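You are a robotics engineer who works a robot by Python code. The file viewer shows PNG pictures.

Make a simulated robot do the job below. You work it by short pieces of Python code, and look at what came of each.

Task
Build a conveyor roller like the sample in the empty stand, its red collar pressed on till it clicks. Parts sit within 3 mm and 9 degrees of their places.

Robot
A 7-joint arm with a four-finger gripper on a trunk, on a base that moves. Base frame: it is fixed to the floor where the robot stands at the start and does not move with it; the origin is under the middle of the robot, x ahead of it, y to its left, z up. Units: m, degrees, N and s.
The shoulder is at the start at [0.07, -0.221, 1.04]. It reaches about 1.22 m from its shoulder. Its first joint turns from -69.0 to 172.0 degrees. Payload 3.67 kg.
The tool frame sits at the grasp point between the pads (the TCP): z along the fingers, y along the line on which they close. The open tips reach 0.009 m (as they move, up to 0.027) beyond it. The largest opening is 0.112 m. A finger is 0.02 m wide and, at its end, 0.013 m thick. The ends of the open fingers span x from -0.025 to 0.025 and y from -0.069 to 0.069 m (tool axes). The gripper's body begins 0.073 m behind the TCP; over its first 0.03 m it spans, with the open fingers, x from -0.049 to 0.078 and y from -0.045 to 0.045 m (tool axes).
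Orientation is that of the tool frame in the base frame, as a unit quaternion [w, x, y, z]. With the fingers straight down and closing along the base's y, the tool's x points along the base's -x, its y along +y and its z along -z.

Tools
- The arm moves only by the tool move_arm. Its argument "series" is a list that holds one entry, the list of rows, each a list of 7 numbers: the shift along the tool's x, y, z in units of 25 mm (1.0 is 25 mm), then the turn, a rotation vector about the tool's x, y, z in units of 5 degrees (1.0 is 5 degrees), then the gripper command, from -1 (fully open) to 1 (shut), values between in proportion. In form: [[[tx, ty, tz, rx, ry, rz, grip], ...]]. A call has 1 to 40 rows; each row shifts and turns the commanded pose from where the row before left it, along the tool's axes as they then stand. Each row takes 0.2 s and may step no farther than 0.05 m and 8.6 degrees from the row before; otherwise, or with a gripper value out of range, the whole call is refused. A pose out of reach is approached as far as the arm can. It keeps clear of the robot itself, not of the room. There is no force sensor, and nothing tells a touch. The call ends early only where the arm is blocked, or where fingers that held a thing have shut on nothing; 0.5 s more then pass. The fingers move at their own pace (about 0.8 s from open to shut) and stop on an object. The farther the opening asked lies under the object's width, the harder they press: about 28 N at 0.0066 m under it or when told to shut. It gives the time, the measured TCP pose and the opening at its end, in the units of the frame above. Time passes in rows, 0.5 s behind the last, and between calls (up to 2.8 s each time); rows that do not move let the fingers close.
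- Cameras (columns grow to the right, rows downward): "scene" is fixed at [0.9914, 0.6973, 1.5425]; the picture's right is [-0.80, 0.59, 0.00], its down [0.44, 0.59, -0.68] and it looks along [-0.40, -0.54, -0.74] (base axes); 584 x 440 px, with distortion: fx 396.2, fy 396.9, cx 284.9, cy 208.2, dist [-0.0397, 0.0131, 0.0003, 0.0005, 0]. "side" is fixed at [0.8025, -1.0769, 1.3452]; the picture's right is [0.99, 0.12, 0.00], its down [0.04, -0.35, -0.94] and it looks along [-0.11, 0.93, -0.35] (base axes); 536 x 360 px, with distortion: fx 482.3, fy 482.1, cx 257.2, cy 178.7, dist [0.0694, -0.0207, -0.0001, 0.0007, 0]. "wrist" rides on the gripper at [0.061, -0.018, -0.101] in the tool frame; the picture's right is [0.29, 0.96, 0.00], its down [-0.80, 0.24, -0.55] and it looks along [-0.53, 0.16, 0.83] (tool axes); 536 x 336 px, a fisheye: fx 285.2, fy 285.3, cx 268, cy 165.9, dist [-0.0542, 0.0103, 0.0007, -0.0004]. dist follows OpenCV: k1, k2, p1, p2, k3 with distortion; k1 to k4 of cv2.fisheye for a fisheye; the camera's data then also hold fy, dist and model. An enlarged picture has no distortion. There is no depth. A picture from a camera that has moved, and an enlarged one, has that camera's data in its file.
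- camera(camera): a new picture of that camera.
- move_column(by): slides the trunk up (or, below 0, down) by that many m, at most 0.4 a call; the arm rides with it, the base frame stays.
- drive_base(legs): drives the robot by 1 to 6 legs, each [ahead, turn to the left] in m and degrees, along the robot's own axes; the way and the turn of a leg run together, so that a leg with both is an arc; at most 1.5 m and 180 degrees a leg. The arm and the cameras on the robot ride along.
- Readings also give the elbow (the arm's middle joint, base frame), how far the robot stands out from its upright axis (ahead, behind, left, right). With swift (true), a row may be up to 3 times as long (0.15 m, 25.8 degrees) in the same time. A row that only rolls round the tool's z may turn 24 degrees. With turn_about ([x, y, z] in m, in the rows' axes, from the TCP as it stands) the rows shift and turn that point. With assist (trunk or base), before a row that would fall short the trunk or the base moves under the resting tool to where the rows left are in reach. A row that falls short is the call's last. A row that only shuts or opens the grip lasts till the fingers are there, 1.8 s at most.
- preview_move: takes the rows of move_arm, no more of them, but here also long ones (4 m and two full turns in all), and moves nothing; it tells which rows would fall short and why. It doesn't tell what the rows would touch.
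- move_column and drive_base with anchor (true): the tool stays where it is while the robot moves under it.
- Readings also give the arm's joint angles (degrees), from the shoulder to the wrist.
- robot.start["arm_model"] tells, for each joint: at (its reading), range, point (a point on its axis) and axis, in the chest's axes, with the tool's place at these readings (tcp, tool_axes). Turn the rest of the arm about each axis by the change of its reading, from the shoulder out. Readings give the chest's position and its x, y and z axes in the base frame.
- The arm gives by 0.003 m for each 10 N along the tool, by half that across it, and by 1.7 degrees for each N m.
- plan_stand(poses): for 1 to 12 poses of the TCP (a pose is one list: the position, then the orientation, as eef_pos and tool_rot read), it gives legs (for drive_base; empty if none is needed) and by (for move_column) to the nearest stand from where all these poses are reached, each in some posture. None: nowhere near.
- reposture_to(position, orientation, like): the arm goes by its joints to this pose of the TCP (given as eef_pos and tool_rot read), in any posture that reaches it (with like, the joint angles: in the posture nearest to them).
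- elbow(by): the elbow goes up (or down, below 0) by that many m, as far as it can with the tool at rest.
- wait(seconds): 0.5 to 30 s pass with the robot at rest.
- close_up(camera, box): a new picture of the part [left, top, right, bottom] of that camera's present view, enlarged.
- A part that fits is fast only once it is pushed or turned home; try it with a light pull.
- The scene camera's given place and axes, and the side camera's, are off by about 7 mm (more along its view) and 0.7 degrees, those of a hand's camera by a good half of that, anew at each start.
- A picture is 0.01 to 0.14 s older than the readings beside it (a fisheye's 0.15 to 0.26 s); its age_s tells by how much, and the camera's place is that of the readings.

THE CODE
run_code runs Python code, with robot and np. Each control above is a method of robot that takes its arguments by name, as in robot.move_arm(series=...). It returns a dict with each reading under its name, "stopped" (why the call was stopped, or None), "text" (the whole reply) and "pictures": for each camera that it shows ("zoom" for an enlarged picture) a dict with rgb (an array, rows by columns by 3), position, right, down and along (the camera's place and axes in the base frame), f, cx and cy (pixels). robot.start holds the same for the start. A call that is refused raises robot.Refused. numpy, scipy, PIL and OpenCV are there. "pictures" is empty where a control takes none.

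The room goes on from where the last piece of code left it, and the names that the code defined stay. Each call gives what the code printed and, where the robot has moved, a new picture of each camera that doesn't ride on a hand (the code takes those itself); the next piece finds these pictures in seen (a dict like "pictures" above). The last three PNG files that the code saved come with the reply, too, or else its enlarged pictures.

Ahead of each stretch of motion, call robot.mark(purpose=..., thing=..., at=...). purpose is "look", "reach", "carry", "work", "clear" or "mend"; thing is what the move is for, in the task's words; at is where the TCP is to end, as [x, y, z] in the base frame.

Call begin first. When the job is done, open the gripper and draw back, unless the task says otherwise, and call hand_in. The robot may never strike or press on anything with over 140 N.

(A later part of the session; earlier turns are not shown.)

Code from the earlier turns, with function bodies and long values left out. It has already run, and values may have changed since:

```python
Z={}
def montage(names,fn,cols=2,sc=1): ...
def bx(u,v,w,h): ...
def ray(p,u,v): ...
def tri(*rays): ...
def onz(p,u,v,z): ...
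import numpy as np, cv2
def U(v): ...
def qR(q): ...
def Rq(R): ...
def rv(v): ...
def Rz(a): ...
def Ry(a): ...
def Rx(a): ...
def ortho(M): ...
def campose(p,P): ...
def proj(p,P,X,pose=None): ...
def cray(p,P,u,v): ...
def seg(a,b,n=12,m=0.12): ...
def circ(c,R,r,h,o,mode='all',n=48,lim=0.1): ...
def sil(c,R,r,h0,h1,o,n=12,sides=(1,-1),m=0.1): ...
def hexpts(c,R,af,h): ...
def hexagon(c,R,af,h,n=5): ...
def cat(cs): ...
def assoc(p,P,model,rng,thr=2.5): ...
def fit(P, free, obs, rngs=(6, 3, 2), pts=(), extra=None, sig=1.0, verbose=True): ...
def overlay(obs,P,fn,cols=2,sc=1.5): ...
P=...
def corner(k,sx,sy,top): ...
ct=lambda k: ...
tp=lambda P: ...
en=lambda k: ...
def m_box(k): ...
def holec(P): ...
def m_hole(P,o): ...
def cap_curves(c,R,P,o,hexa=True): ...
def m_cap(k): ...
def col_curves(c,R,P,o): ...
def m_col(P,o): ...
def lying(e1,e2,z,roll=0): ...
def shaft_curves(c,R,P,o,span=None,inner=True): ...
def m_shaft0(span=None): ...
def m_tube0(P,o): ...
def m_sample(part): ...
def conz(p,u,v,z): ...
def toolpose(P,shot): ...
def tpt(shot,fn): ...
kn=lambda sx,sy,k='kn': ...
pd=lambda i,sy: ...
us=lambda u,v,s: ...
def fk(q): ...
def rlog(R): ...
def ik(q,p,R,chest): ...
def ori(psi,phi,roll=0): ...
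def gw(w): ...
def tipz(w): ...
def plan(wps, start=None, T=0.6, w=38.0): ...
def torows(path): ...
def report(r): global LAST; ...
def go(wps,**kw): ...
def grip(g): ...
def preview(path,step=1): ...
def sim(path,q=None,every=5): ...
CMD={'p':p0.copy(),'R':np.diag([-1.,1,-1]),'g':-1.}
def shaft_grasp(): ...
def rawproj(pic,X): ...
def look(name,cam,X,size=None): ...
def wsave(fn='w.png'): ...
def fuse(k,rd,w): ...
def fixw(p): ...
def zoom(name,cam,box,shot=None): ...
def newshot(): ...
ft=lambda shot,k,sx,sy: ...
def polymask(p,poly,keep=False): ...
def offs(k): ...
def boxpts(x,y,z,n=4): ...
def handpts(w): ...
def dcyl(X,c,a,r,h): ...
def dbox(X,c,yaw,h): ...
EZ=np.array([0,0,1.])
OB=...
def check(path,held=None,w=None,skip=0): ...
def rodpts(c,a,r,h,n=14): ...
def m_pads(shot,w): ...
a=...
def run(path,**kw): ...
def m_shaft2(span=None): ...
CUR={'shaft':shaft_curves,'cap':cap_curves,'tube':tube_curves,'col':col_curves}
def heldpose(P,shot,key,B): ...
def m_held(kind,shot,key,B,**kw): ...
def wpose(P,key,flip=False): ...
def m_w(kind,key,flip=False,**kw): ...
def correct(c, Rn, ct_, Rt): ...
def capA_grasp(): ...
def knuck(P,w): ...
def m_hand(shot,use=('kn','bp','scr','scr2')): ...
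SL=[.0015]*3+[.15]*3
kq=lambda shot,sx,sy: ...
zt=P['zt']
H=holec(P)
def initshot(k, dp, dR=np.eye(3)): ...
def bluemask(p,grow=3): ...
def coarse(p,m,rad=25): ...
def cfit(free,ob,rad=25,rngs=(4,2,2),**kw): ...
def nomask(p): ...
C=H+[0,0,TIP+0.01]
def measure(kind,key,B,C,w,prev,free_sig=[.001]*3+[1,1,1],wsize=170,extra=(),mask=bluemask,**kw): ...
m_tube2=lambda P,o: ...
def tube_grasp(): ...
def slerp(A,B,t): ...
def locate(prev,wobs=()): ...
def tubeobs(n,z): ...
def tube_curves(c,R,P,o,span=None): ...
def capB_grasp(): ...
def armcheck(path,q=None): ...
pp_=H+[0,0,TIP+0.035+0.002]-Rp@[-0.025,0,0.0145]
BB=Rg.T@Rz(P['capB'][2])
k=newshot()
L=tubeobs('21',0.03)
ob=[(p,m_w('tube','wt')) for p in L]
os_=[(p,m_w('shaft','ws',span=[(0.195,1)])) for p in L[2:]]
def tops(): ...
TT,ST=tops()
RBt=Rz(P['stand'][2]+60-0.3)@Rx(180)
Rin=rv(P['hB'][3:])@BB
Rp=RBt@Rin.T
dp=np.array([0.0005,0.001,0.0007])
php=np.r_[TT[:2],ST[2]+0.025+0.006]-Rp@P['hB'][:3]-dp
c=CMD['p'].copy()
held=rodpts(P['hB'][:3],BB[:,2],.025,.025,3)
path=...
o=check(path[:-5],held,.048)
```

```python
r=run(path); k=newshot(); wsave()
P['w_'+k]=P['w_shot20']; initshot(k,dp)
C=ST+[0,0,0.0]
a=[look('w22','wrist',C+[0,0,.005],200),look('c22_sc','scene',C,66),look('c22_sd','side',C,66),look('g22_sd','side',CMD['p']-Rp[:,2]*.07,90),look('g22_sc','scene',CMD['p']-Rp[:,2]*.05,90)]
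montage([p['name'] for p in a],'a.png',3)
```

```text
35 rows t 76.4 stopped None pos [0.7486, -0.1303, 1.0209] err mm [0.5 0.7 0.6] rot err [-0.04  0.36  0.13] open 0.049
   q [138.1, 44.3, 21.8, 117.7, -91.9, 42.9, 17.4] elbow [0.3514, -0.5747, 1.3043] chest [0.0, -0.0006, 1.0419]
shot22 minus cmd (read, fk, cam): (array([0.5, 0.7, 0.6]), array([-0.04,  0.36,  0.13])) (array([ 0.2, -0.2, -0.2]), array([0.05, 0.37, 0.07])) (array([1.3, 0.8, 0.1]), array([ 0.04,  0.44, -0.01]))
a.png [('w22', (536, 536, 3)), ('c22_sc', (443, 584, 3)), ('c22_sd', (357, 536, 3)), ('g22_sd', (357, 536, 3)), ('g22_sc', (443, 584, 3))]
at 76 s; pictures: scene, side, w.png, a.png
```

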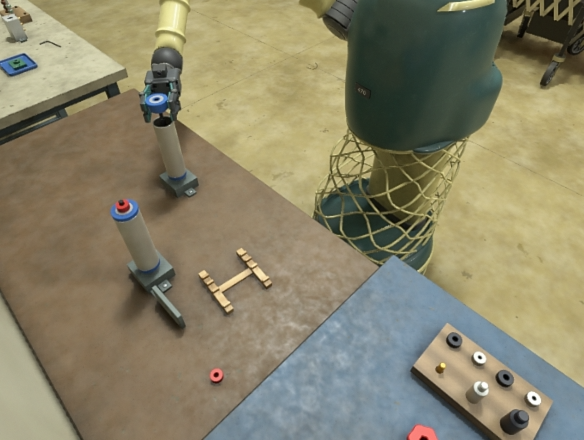

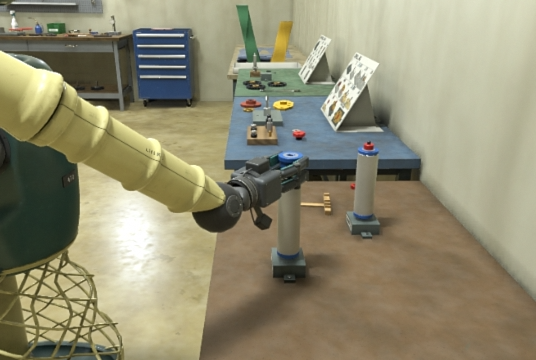

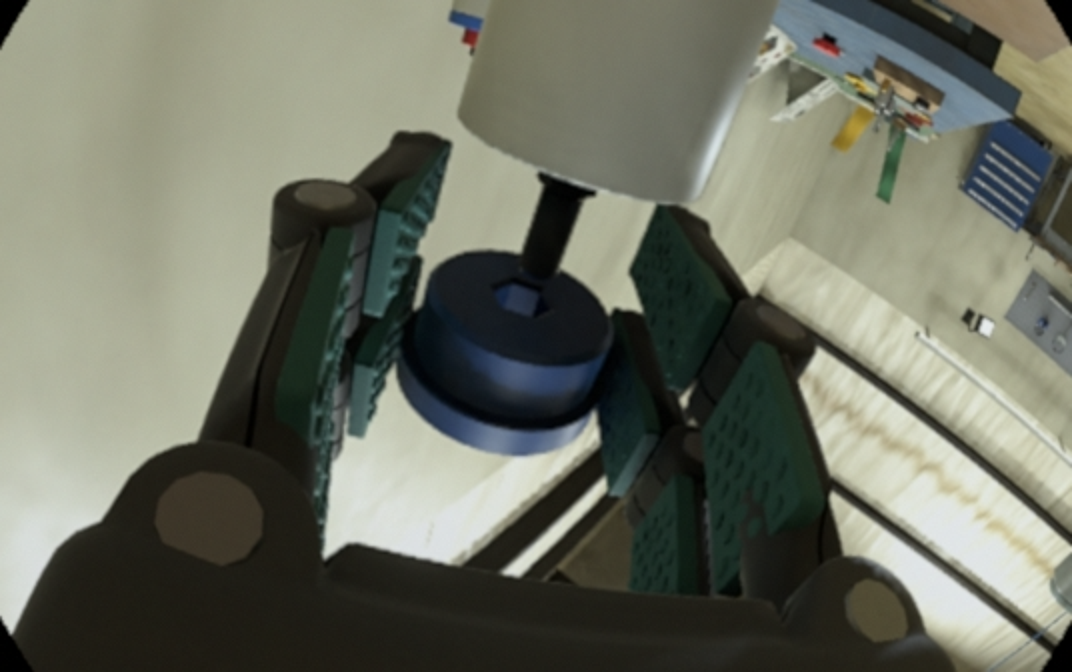

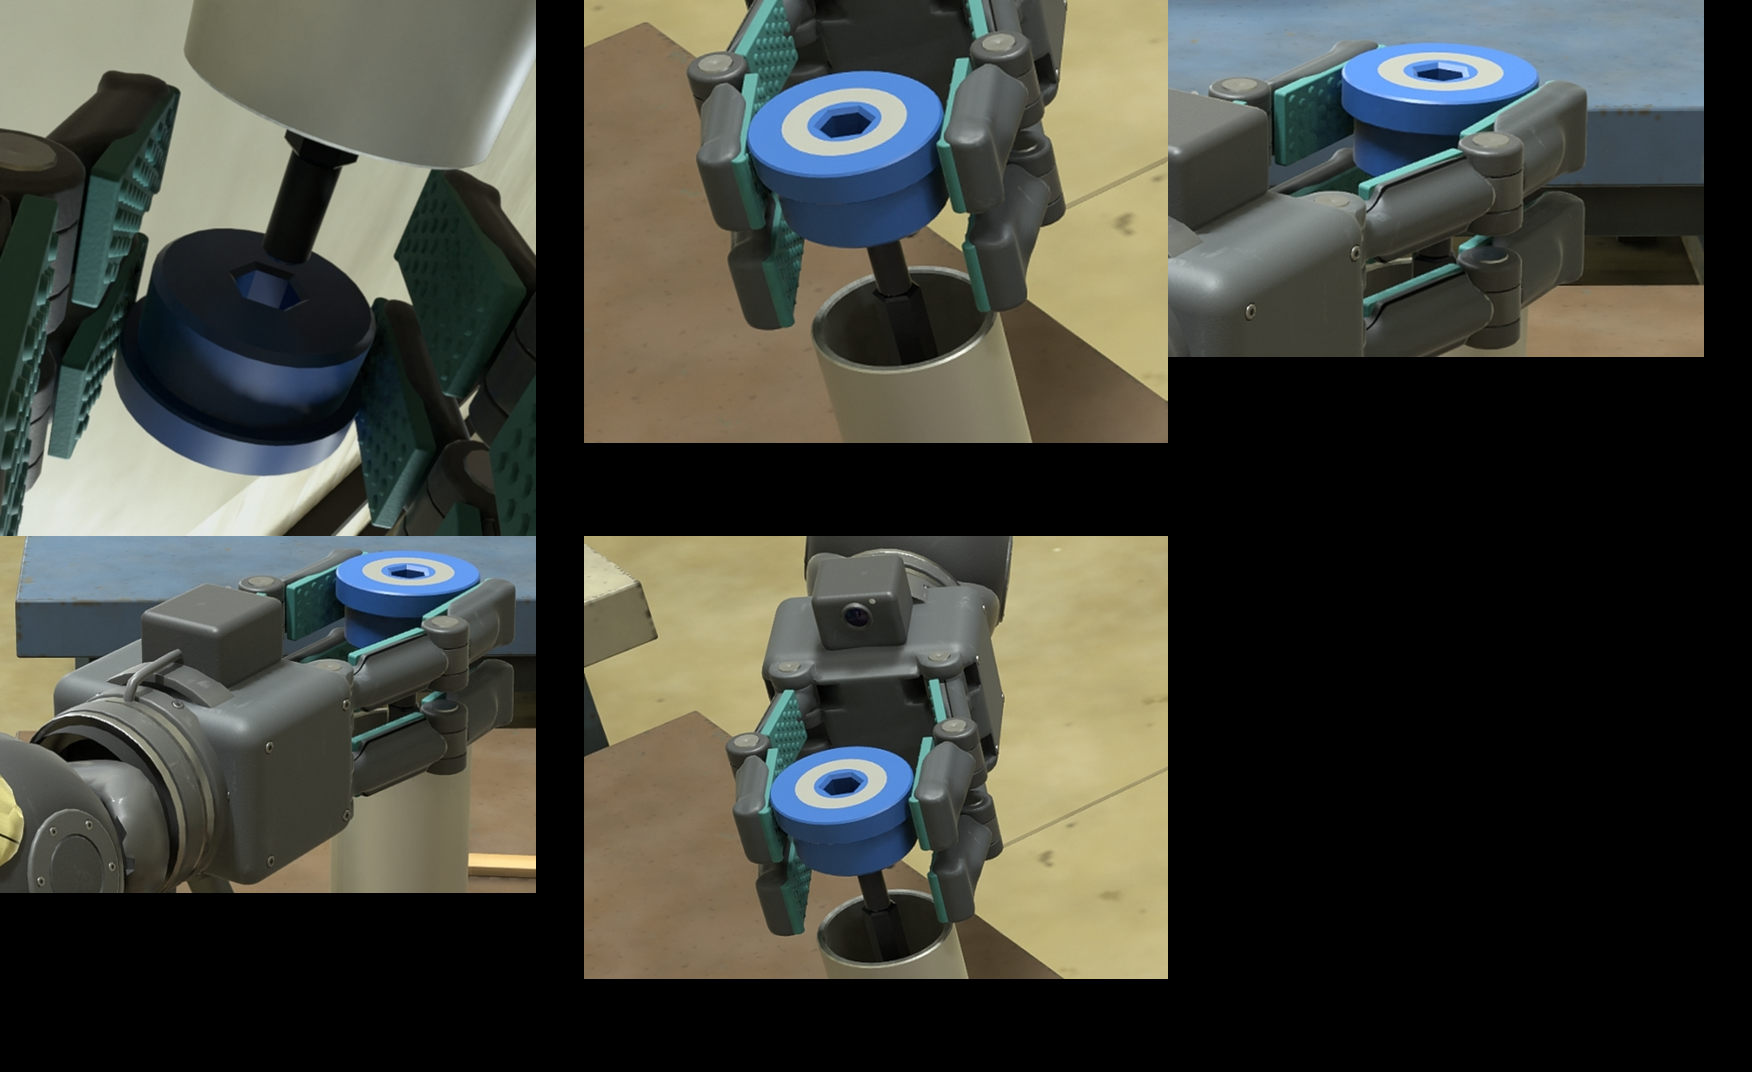

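```python
P['ring']=0.016
_cc=cap_curves
def cap_curves2(c,R,P,o,hexa=True):
    L=_cc(c,R,P,o,hexa)
    if (o-c)@R[:,2]<=P['cap_d'][3]/2: L.append(circ(c,R,P['ring'],-0.0001,o))
    return L
CUR['cap']=cap_curves2
def capBobs(k):
    n=k[4:]
    return [(Z[x],m_held('cap',k,'hB',BB)) for x in ['w'+n,'c%s_sc'%n,'c%s_sd'%n]]+[(Z['w'+n],m_w('tube','wt',span=[(0.1,1)]))]+[(Z[x],m_hand(k)) for x in ['g%s_sc'%n,'g%s_sd'%n]]
P['w_'+k]=0.0495
ob=capBobs(k)+[(Z['w22'],m_w('shaft','ws',span=[(0.213,1)]))]
cfit({k:(0,SL),'hB':(None,[.001]*3+[1,1,1]),'ring':(None,.001),'w_'+k:(None,.002)},ob); print(offs(k)[0],rlog(offs(k)[1]))
cB,RB=heldpose(P,k,'hB',BB); p_,R_=toolpose(P,k)
print('spigot end - tip',cB+RB[:,2]*0.025-ST,'rot',rlog(RB@RBt.T)); print('tube top in tool',R_.T@(TT-p_),'tip in tool',R_.T@(ST-p_))
overlay(ob,P,'a.png',3,1)
```

```text
w22 shift [0 0] 0.58; c22_sc shift [-5  2] 0.71; c22_sd shift [2 6] 0.63; w22 shift [ 6 -3] 0.67; g22_sc shift [-2  2] 0.37; g22_sd shift [2 4] 0.35; w22 shift [ 6 -4] 0.75; 
edges [('w22', 148, 0.34), ('c22_sc', 189, 0.41), ('c22_sd', 184, 0.31), ('w22', 6, 1.37), ('g22_sc', 64, 0.59), ('g22_sd', 88, 0.74), ('w22', 13, 1.54)]
shot22 [ 0.0002 -0.0014 -0.0005 -0.0624  0.1344  0.0103] +- [0.0001 0.0001 0.0001 0.0649 0.0752 0.0513]
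hB [-0.0265 -0.      0.0134 -0.211  -0.1397  0.2586] +- [0.0001 0.0001 0.0001 0.8115 0.0921 0.1115]
ring 0.016 +- [0.0001]
w_shot22 0.0478 +- [0.0003]
[ 0.001  -0.0009 -0.0006] [-0.0447  0.5284  0.0658]
spigot end - tip [ 0.0003 -0.0021  0.0048] rot [0.1136 0.4588 0.1457]
tube top in tool [0.0338 0.0014 0.0127] tip in tool [0.0033 0.0014 0.0142]
at 76 s; pictures: a.png
```

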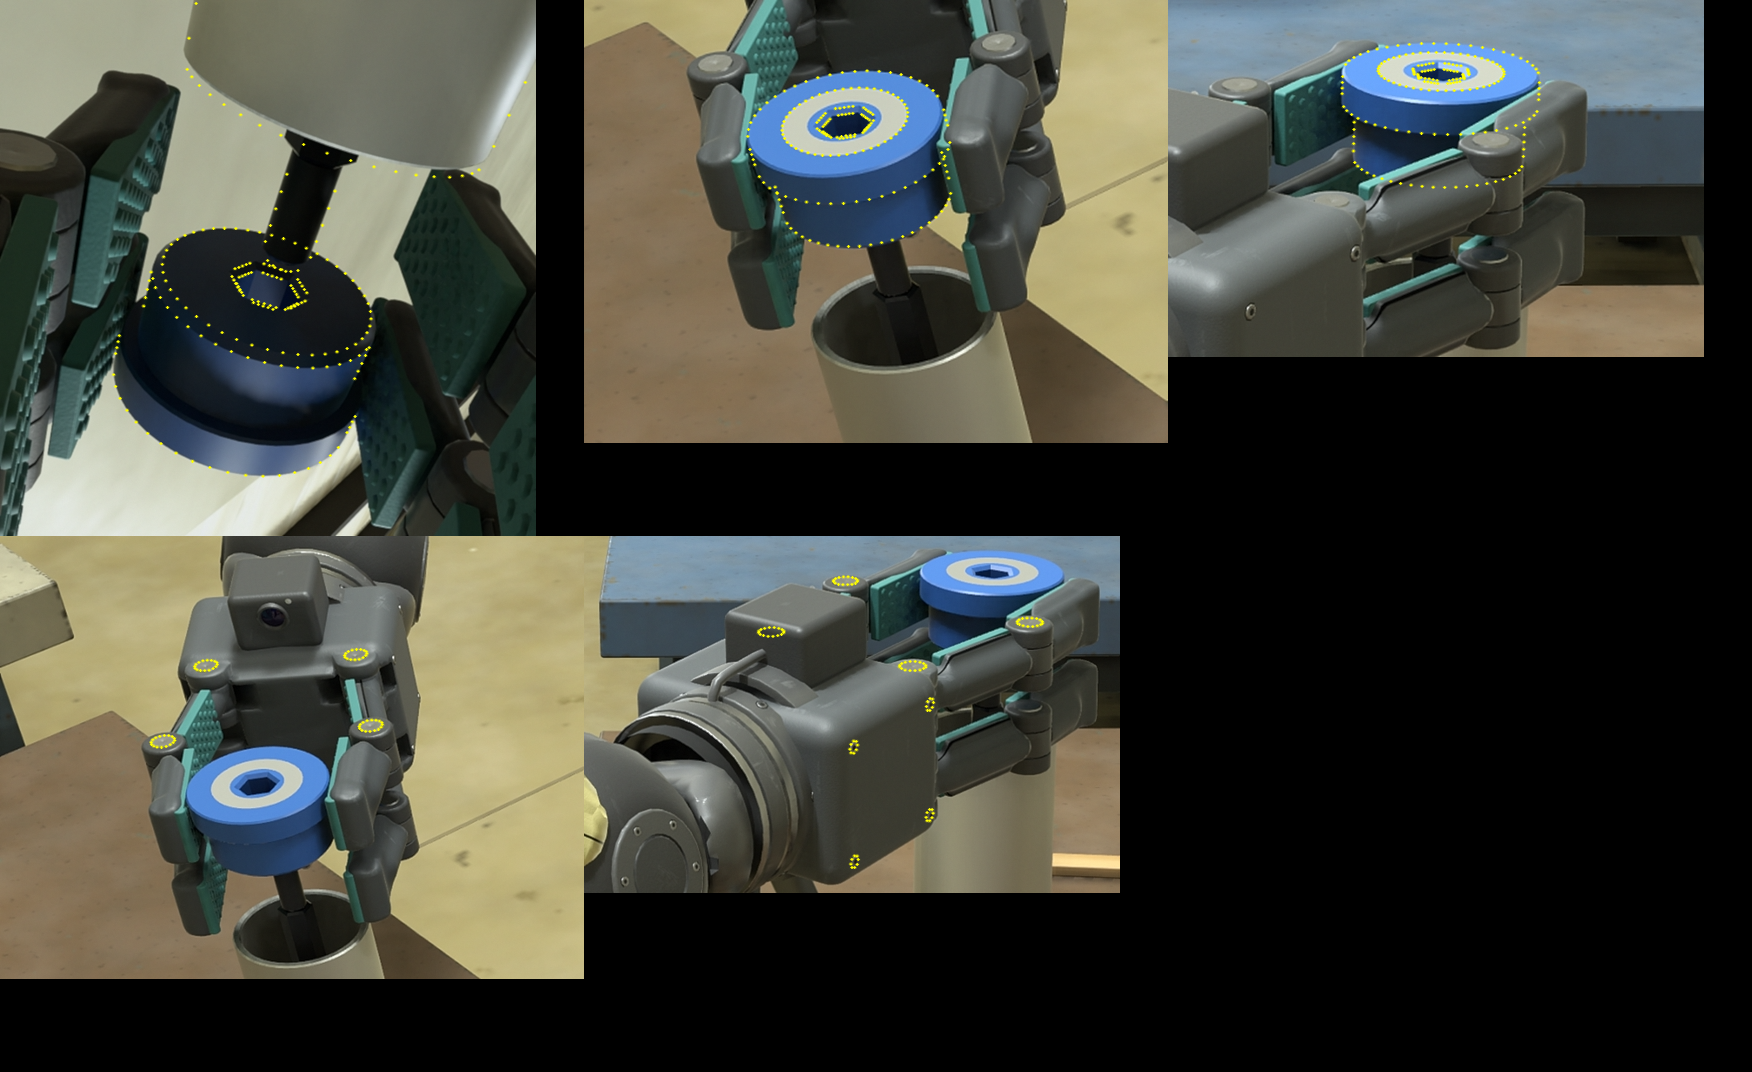

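```python
def shotB(prev,C):
    k=newshot(); n=k[4:]; P['w_'+k]=0.048; initshot(k,*offs(prev)); R=CMD['R']
    look('w'+n,'wrist',C+[0,0,.0],220);look('c%s_sc'%n,'scene',C,66);look('c%s_sd'%n,'side',C,66);look('g%s_sd'%n,'side',CMD['p']-R[:,2]*.07,90);look('g%s_sc'%n,'scene',CMD['p']-R[:,2]*.05,90)
    return k
k=shotB(k,ST)
ob=capBobs(k)+[(Z['w'+k[4:]],m_w('shaft','ws',span=[(0.213,1)]))]
cfit({k:(0,SL),'hB':(None,[.001]*3+[1,1,1]),'w_'+k:(None,.002)},ob); print(offs(k)[0],rlog(offs(k)[1]))
def repB(k):
    global cB,RB
    cB,RB=heldpose(P,k,'hB',BB); p_,R_=toolpose(P,k); TT,ST=tops()
    print('spigot end - tip',cB+RB[:,2]*0.025-ST,'rot',rlog(RB@RBt.T),'flange face over stand',cB-H); print('tube top in tool',R_.T@(TT-p_),'tip in tool',R_.T@(ST-p_))
repB(k)
overlay(ob+[(Z['c%s_sc'%k[4:]],m_w('tube','wt'))],P,'a.png',3,1)
```

```text
shot23 minus cmd (read, fk, cam): (array([0.5, 0.7, 0.6]), array([-0.04,  0.36,  0.13])) (array([ 0.2, -0.2, -0.2]), array([0.05, 0.37, 0.07])) (array([1.3, 0.8, 0.1]), array([ 0.04,  0.44, -0.01]))
w23 shift [0 0] 0.58; c23_sc shift [-1  0] 0.73; c23_sd shift [-1  0] 0.64; w23 shift [ 1 -7] 0.66; g23_sc shift [-1 -1] 0.44; g23_sd shift [ 0 -1] 0.36; w23 shift [ 1 -8] 0.74; 
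edges [('w23', 150, 0.33), ('c23_sc', 189, 0.44), ('c23_sd', 185, 0.28), ('w23', 10, 1.15), ('g23_sc', 64, 0.56), ('g23_sd', 88, 0.69), ('w23', 13, 1.24)]
shot23 [ 0.0002 -0.0014 -0.0005 -0.0713  0.1541  0.0306] +- [0.0001 0.0002 0.0001 0.0658 0.0601 0.0514]
hB [-0.0264 -0.      0.0134 -0.2615 -0.1882  0.2473] +- [0.0001 0.0001 0.0001 0.8193 0.0993 0.1192]
w_shot23 0.0476 +- [0.0003]
[ 0.001  -0.0008 -0.0005] [-0.0536  0.5481  0.0861]
spigot end - tip [ 0.0004 -0.0021  0.0048] rot [0.1408 0.4436 0.216 ] flange face over stand [ 0.0007 -0.0025  0.2374]
tube top in tool [0.0339 0.0013 0.0127] tip in tool [0.0034 0.0014 0.0142]
at 76 s; pictures: a.png
```

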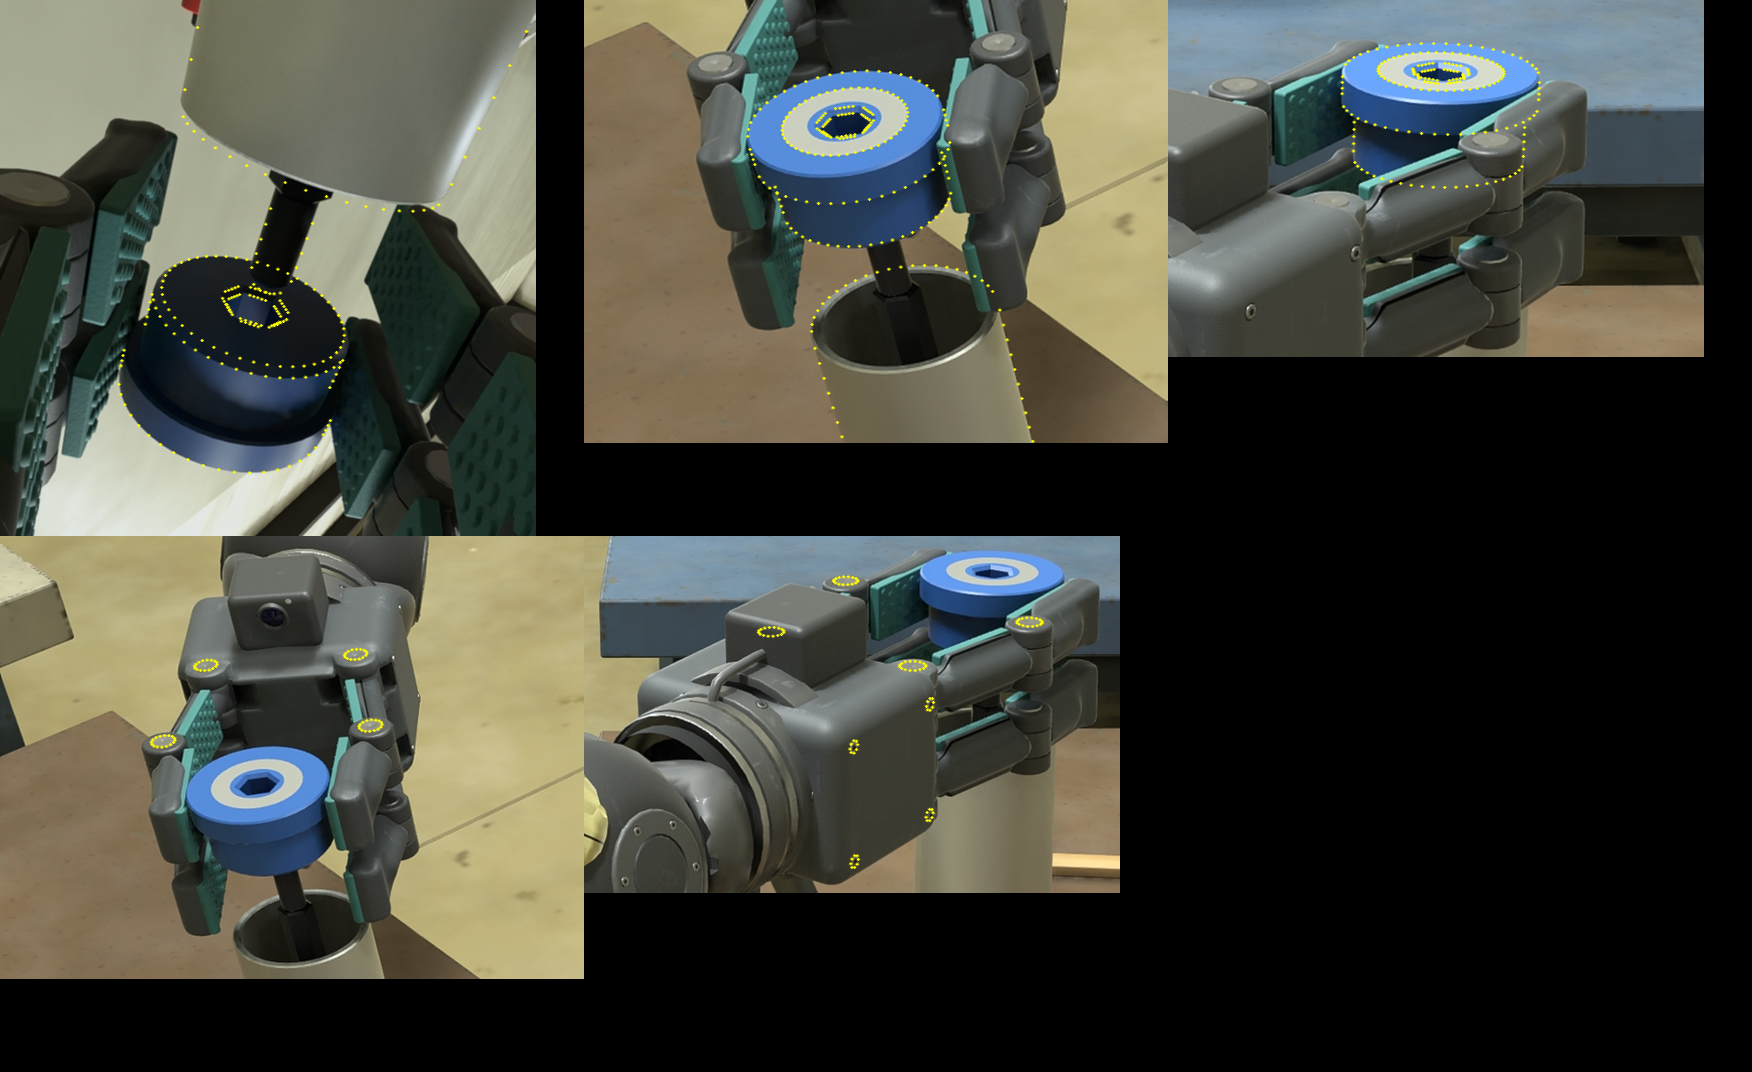

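```python
def wristonly(k,pin=True):
    global P
    keep=dict(P); n=k[4:]
    ob=[(Z['w'+n],m_w('tube','wt',span=[(0.1,1)]))]+([(Z['w'+n],m_w('shaft','ws',span=[(0.213,1)]))] if pin else [])
    cfit({k:(None,[.003]*3+[.05]*3)},ob); p_,R_=toolpose(P,k); TT,ST=tops(); print('WRIST tube top in tool',R_.T@(TT-p_),'tip',R_.T@(ST-p_))
    overlay(ob+[(Z['w'+n],m_pads(k,0.049))],P,'b.png',1,1.8); out=P[k].copy(); P.update(keep); return out
wristonly(k); print(Z['w23']['age_s'],Z['c23_sc']['age_s'],Z['c23_sd']['age_s'])
```

```text
w23 shift [ 0 -7] 0.66; w23 shift [ 1 -7] 0.73; 
edges [('w23', 28, 0.67), ('w23', 15, 0.25)]
shot23 [ 0.     -0.001   0.0008 -0.064   0.1468  0.0307] +- [0.0001 0.0003 0.0002 0.0491 0.0478 0.05  ]
WRIST tube top in tool [0.0351 0.001  0.0124] tip [0.0046 0.0011 0.0139]
0.202 0.054 0.073
at 76 s; pictures: b.png
```

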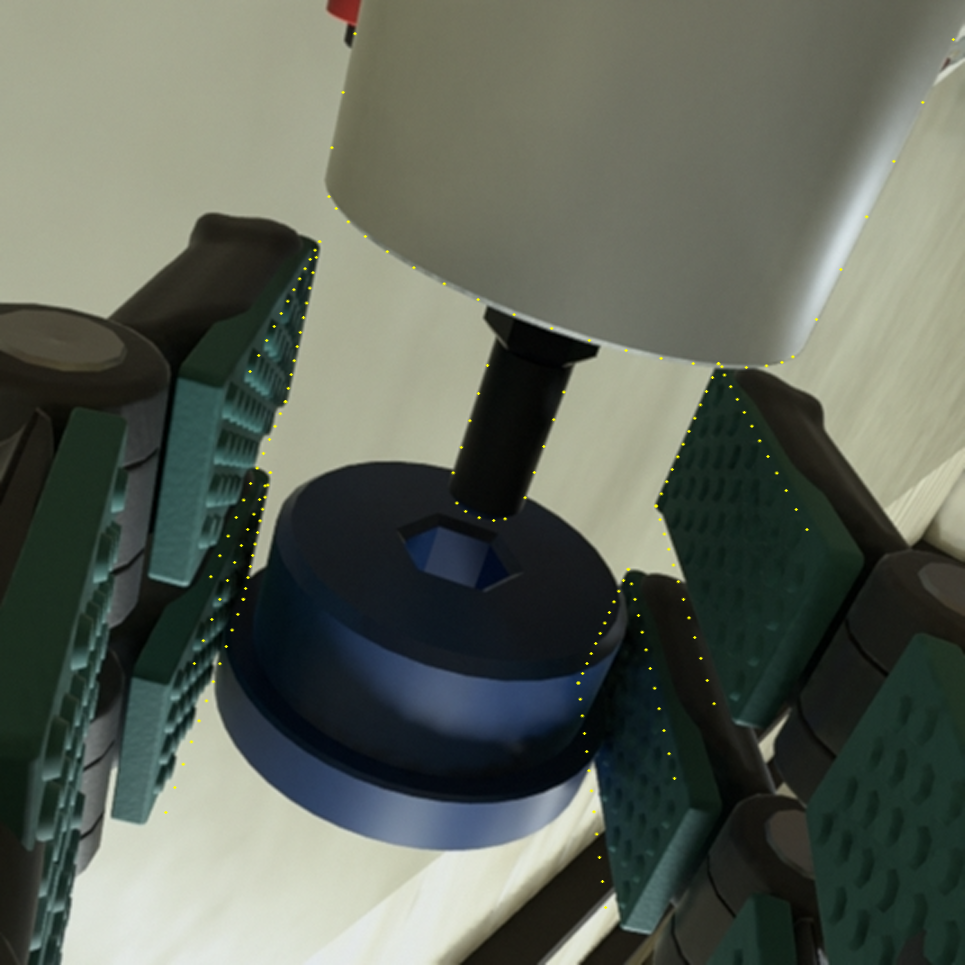

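```python
TT,ST=tops()
pa,Ra=correct(cB,RB,np.r_[TT[:2]+[0.0001,-0.0001],cB[2]-0.003],slerp(RB,RBt,0.7))
r=go([(pa,Ra,None,.01),(pa-[0,0,0.005],Ra,None,.012)],T=0.4)
k=shotB(k,ST-[0,0,.005])
ob=[o for i,o in enumerate(capBobs(k)) if i!=3]
cfit({k:(0,SL),'hB':(None,[.001]*3+[1,1,1]),'w_'+k:(None,.002)},ob); repB(k); overlay(ob+[(Z['c%s_sc'%k[4:]],m_w('tube','wt'))],P,'a.png',3,1); wristonly(k)
```

```text
6 rows t 78.1 stopped None pos [0.7474, -0.1289, 1.013] err mm [-0.1  0.5  0.7] rot err [-0.17  0.25  0.39] open 0.049
   q [137.2, 44.6, 22.4, 117.8, -91.8, 42.6, 15.9] elbow [0.354, -0.5797, 1.2983] chest [-0.0001, -0.0008, 1.0416]
shot24 minus cmd (read, fk, cam): (array([-0.1,  0.5,  0.7]), array([-0.17,  0.25,  0.39])) (array([-0. , -0.1,  1.3]), array([-0.24,  0.11,  0.21])) (array([-1. ,  2. ,  0.6]), array([-0.13,  0.44,  0.16]))
w24 shift [0 0] 0.5; c24_sc shift [ 1 -2] 0.71; c24_sd shift [-2 -2] 0.65; g24_sc shift [ 0 -3] 0.46; g24_sd shift [-1 -2] 0.32; 
edges [('w24', 141, 0.3), ('c24_sc', 189, 0.21), ('c24_sd', 180, 0.22), ('g24_sc', 64, 0.6), ('g24_sd', 88, 0.59)]
shot24 [ 0.0009 -0.002  -0.0005 -0.1404  0.0868 -0.0468] +- [0.0001 0.0001 0.0001 0.0628 0.0763 0.0499]
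hB [-0.0264 -0.      0.0134 -0.2492 -0.2297  0.3013] +- [0.0001 0.0001 0.0001 0.7972 0.0973 0.116 ]
w_shot24 0.0478 +- [0.0003]
spigot end - tip [-0.0006 -0.0006 -0.0027] rot [-0.1585 -0.0157  0.1657] flange face over stand [-0.0005 -0.0008  0.23  ]
tube top in tool [0.0264 0.0001 0.0121] tip in tool [-0.0041 -0.0002  0.0135]
w24 shift [3 2] 0.67; w24 shift [2 0] 0.62; 
edges [('w24', 29, 0.31), ('w24', 15, 0.72)]
shot24 [ 0.0017 -0.0011 -0.0001 -0.1382  0.0852 -0.0471] +- [0.0001 0.0002 0.0001 0.0492 0.0476 0.05  ]
WRIST tube top in tool [0.0268 0.0003 0.011 ] tip [-0.0037  0.0001  0.0124]
at 78 s; pictures: scene, side, a.png, b.png
```

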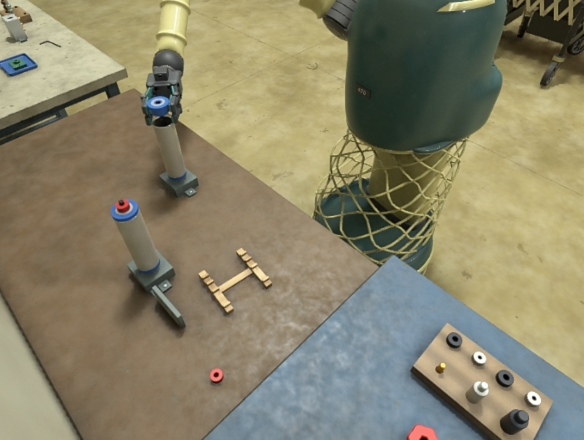

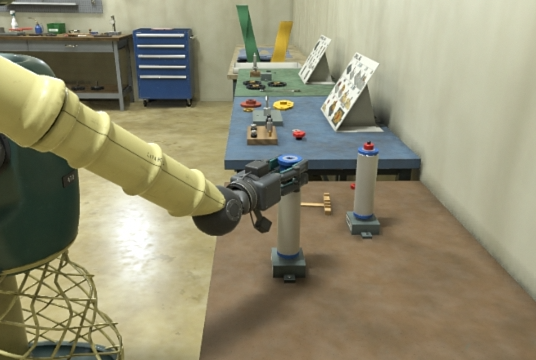

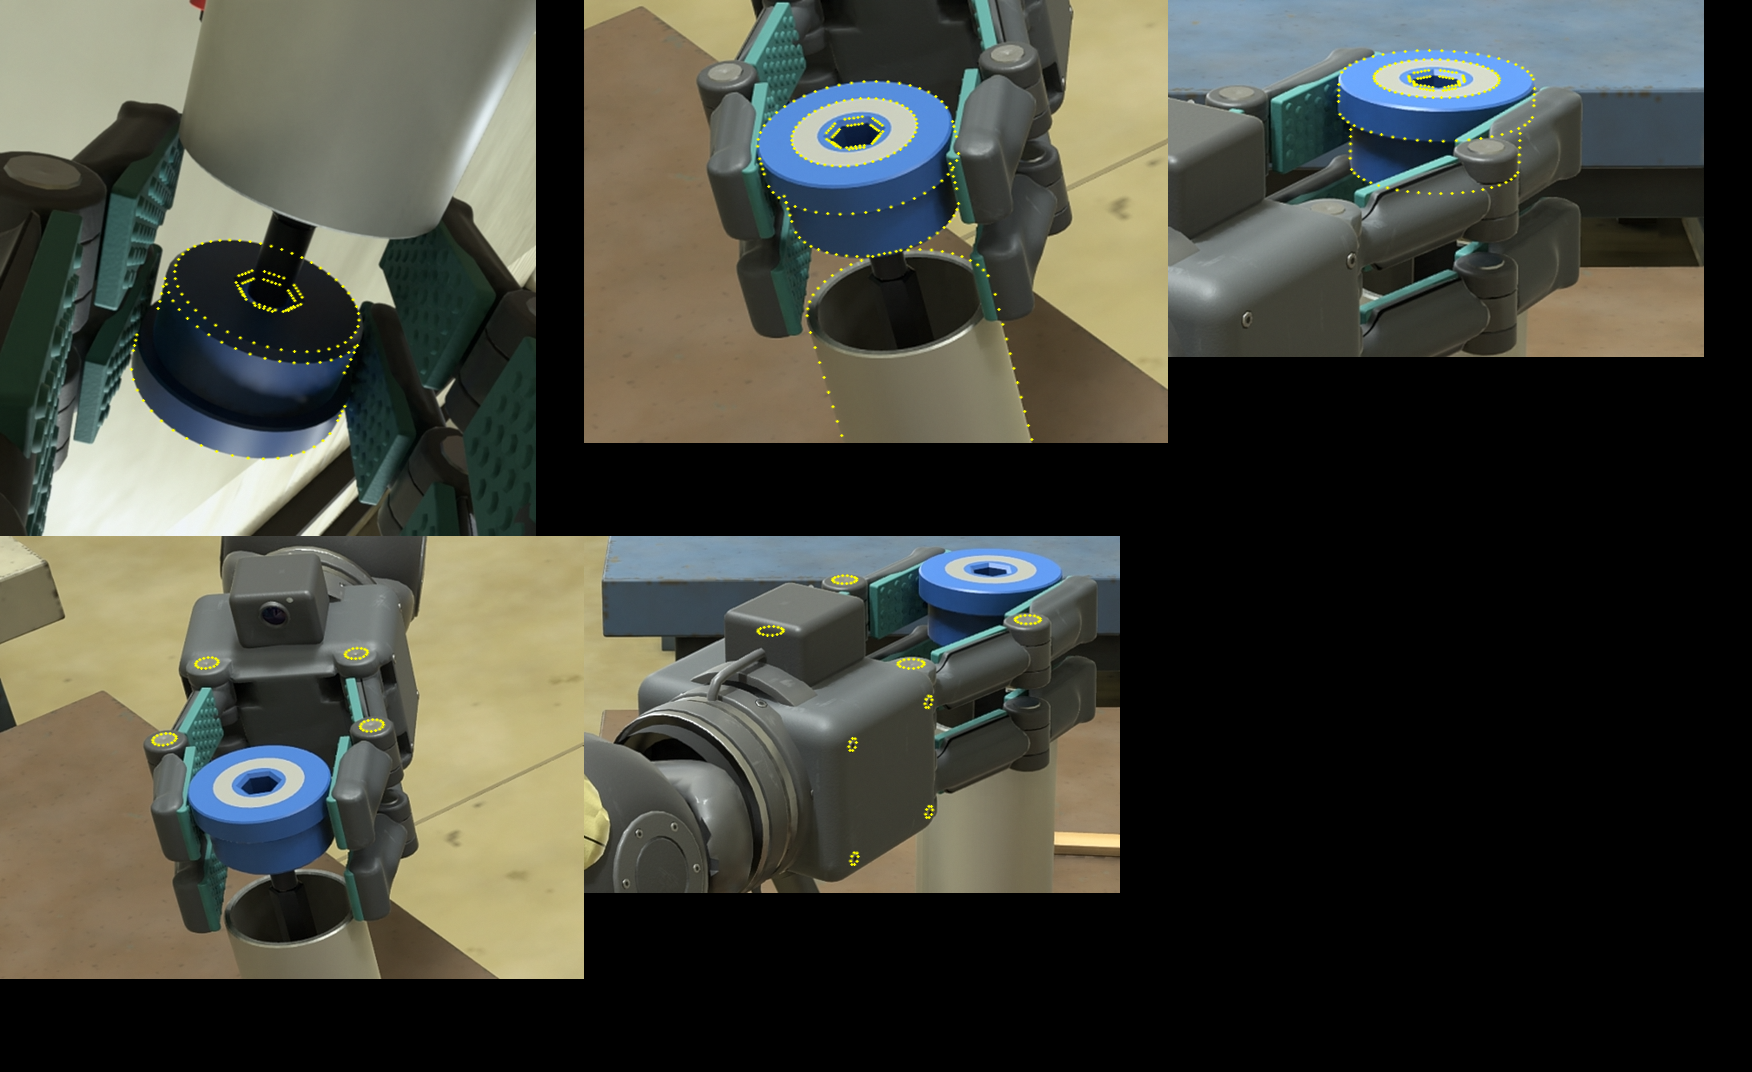

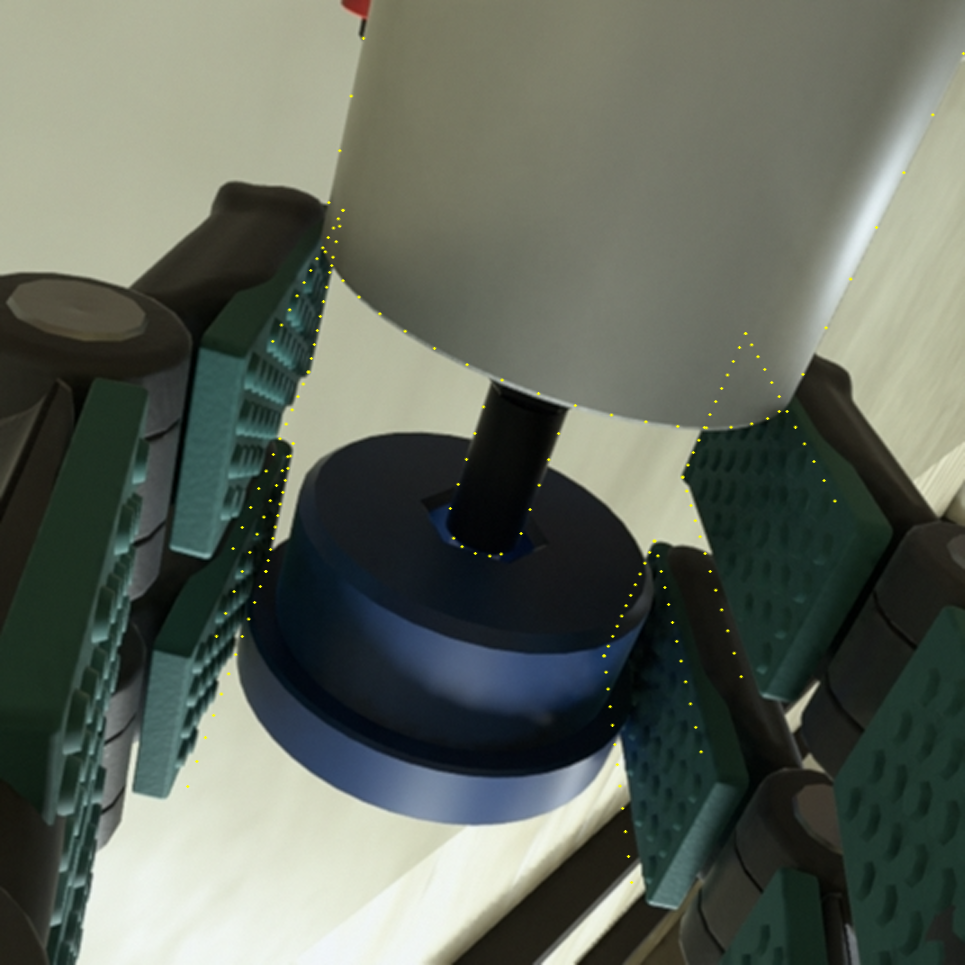

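```python
c,R=CMD['p'].copy(),CMD['R'].copy(); g=gw(0.0488)
path=[(c,R,g)]+plan([(c-[0,0,0.0055],R,None,.008)],start=(c,R,g),T=0.3)
r=run(path)
def stepB(prev,dz):
    k=shotB(prev,ST-[0,0,dz]); ob=[o for i,o in enumerate(capBobs(k)) if i!=3]
    cfit({k:(0,SL),'hB':(None,[.002]*3+[1,1,1]),'w_'+k:(None,.002)},ob); repB(k); print('offset',offs(k)[0],rlog(offs(k)[1]))
    overlay(ob+[(Z['c%s_sc'%k[4:]],m_w('tube','wt')),(Z['w'+k[4:]],m_w('tube','wt'))],P,'a.png',3,1); return k
k=stepB(k,0.008)
```

```text
6 rows t 79.4 stopped None pos [0.7475, -0.1308, 1.0079] err mm [ 0.  -1.4  1.1] rot err [-0.06  0.23  0.28] open 0.049
   q [136.6, 44.6, 22.4, 117.8, -91.7, 43.0, 15.5] elbow [0.3548, -0.5777, 1.2948] chest [-0.0003, -0.0006, 1.0416]
shot25 minus cmd (read, fk, cam): (array([ 0. , -1.4,  1.1]), array([-0.06,  0.23,  0.28])) (array([-0.7,  0.1,  1.5]), array([-0.05,  0.22,  0.24])) (array([0.7, 0.7, 1.6]), array([-0.04,  0.24,  0.14]))
w25 shift [-12  10] 0.11; c25_sc shift [ -4 -11] 0.08; c25_sd shift [3 1] 0.1; g25_sc shift [-1 -2] 0.42; g25_sd shift [ 0 -2] 0.38; 
edges [('w25', 50, 0.65), ('c25_sc', 103, 0.75), ('c25_sd', 73, 0.75), ('g25_sc', 63, 0.41), ('g25_sd', 89, 0.73)]
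shot25 [ 0.0006 -0.001  -0.0003 -0.0669  0.0477 -0.0649] +- [0.0001 0.0002 0.0001 0.0835 0.0824 0.0588]
hB [-0.0268 -0.0018  0.0103 -0.3506  0.4617 -0.0733] +- [0.0001 0.0001 0.0001 0.9557 0.2318 0.2047]
w_shot25 0.0486 +- [0.0002]
spigot end - tip [-0.0005 -0.0046 -0.0069] rot [-0.7473 -0.1038  0.2039] flange face over stand [-0.0004 -0.0046  0.2257]
tube top in tool [0.0219 0.0002 0.0122] tip in tool [-0.0086 -0.      0.0138]
offset [ 0.0008 -0.0011  0.001 ] [-0.1171  0.2783  0.1473]
at 79 s; pictures: scene, side, a.png
```

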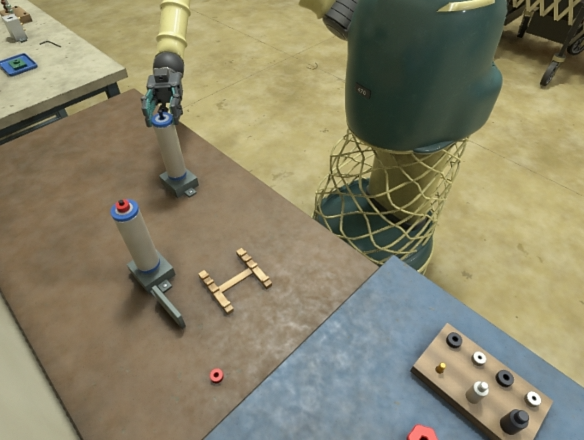

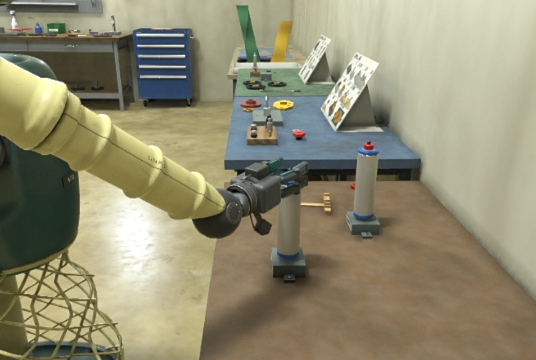

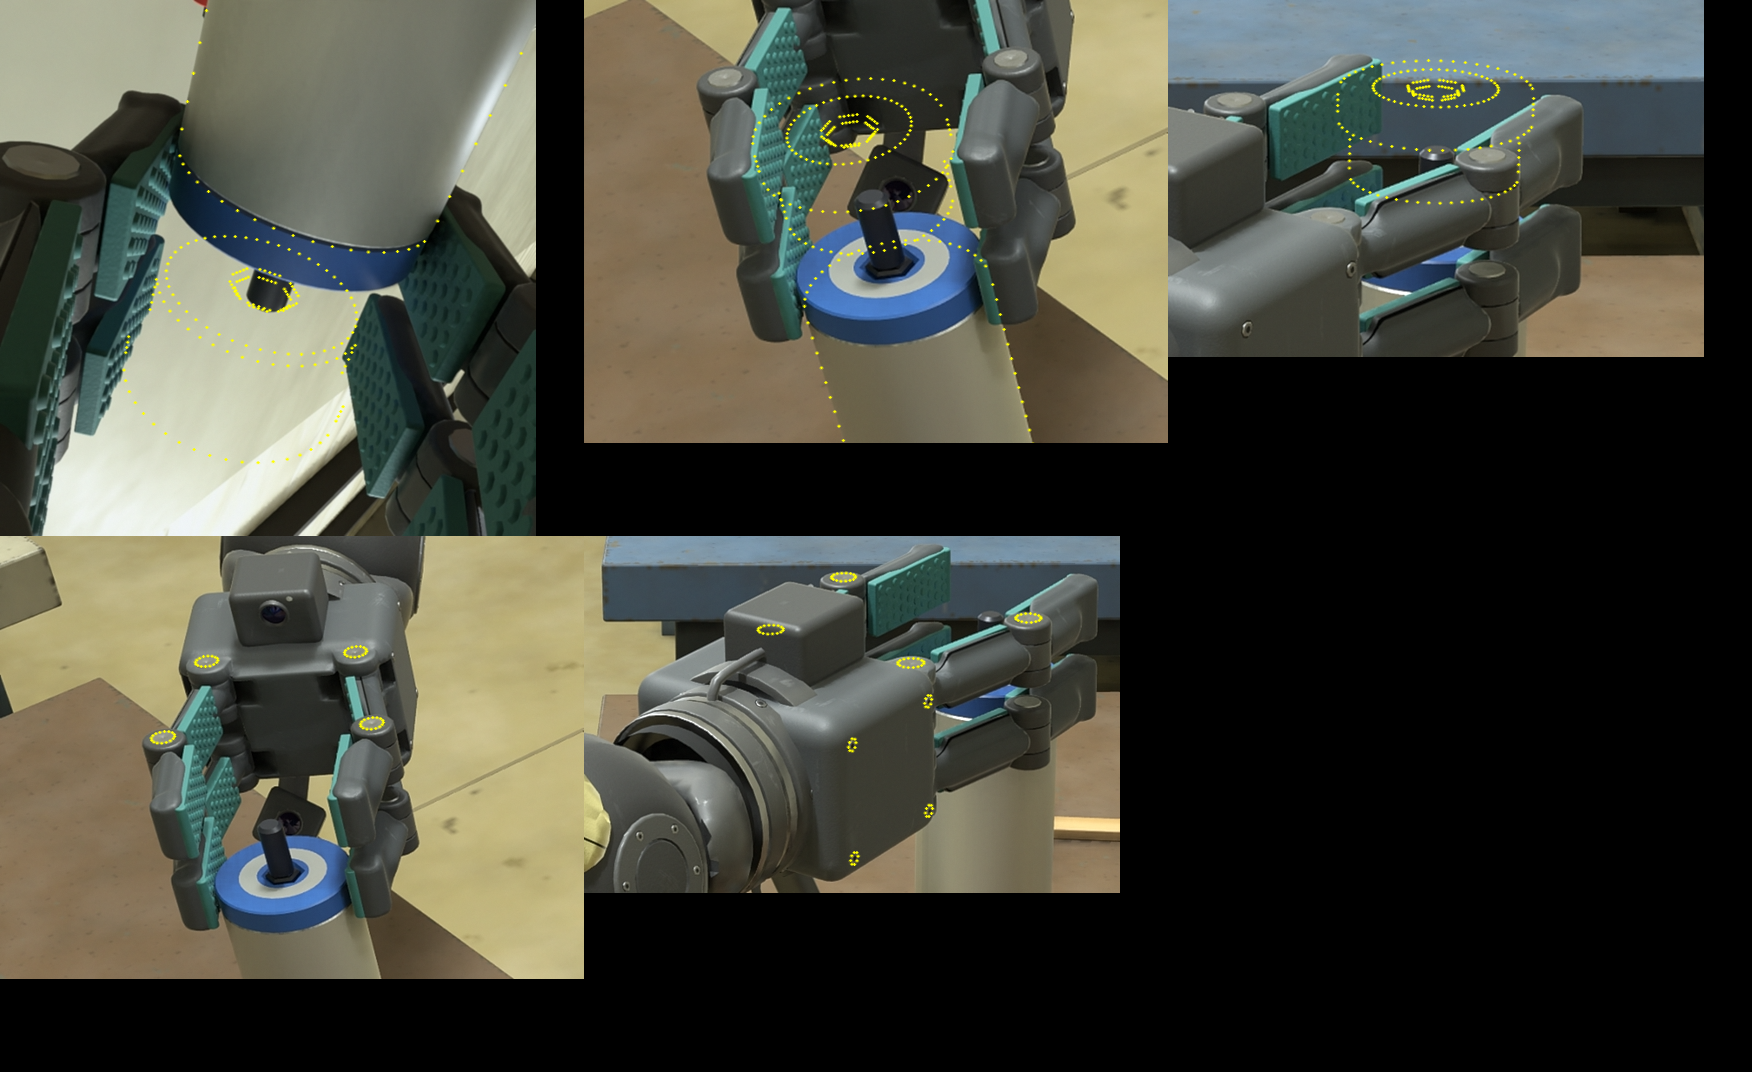

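```python
P['wB']=np.array([0,-0.0005,0.1863,0,0,0.]); p1=nomask(Z['c25_sc'])
cfit({'wB':(None,[.0007,.0007,.002,.3,.3,3])},[(p1,m_w('cap','wB',True,hexa=False)),(Z['w25'],lambda P,o:[circ(*wpose(P,'wB',True),0.025,h,o,'near') for h in(.0003,.0087)])]); print('sample',P['samp'])
Fs,Fd=robot.start['pictures']['scene'],robot.start['pictures']['side']
print('blue corner',tri(ray(Fs,394,256),ray(Fd,224,160)),onz(Fs,203,439,0.85))
OB['roller']=lambda X:dcyl(X,H+[0,0,.008],EZ,.025,.179)
Rc=ori(80,90,180); pgc=np.r_[P['col'],zt+0.0015+tipz(0.024)]; print(pgc)
print(robot.plan_stand(poses=[[float(x) for x in pgc]+Rq(Rc),[float(x) for x in H+[0,0,0.21]]+Rq(Rc),[float(x) for x in H+[0,0,0.27]]+Rq(Rc)])['text'])
c,R=CMD['p'].copy(),CMD['R'].copy(); DX=0.135
pa=[(c,R,gw(0.07))]*2; pa+=plan([(c-R[:,2]*0.03+[0,0,0.075],R,None,.1)],start=pa[-1],T=0.4)
pb=plan([([0.70,0.05,1.11],slerp(R,Rc,.6),None,.18),([0.76,0.28,1.0],Rc,gw(0.042),.2),(pgc+[-DX,0,0.075],Rc,None,.15)],start=pa[-1])
check(pa); check(pb); q=sim(pa+pb); armcheck(pa+pb); preview(pa+pb)
```

```text
c25_sc shift [ 0 -1] 0.51; w25 shift [ 2 -5] 0.78; 
edges [('c25_sc', 99, 0.19), ('w25', 7, 0.89)]
wB [-0.     -0.0005  0.1865  0.0913  0.0849  0.622 ] +- [0.0002 0.0006 0.0004 0.1667 0.1794 2.6432]
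sample [0.0082 0.1866 0.1867 0.2078]
blue corner (array([0.5077, 0.4346, 0.8425]), [0.0036, 0.0036]) [1.0068 0.5028 0.85  ]
[0.934  0.397  0.8078]
legs: [[0.0, 33.7], [0.2704, 0.0], [0.0, -33.7]]
by: 0.0
8 rows; near: {('hand', 'shaft'): (0.0277, 1), ('hand', 'roller'): (0.0094, 0)}
23 rows; near: {('hand', 'shaft'): (0.0429, 2)}
4 [ 0.74  -0.143  1.044] [142.  46.  21. 119. -94.  41.  19.] [ 0.33 -0.59  1.31] 
9 [ 0.73  -0.138  1.083] [149.  44.  19. 119. -97.  37.  27.] [ 0.3  -0.57  1.35] 
14 [ 0.709 -0.006  1.102] [ 162.    8.   13.  114. -117.   35.   67.] [ 0.27 -0.29  1.52] 
19 [0.727 0.153 1.061] [ 160.  -26.    9.   94. -134.   54.   99.] [0.26 0.01 1.47] LIM
24 [0.769 0.307 0.973] [ 141.  -43.    1.   63. -146.   72.  119.] [0.34 0.13 1.31] LIM
29 [0.798 0.393 0.886] [ 123.  -46.   -6.   44. -150.   74.  129.] [0.4  0.15 1.21] LIM
30 [0.799 0.397 0.883] [ 122.  -46.   -6.   42. -151.   74.  130.] [0.4  0.15 1.2 ] LIM
arm {}
would fall short: row 21, 22, 23, 24, 25, 26, 27, 28, 29, 30, 31 (row 21: the arm would meet the robot's body; short by 0.026 m and 4.0 degrees; another posture of the arm reaches the last pose; with assist the robot looks for a place from which the rows are in reach)
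at 79 s; pictures: scene, side
```

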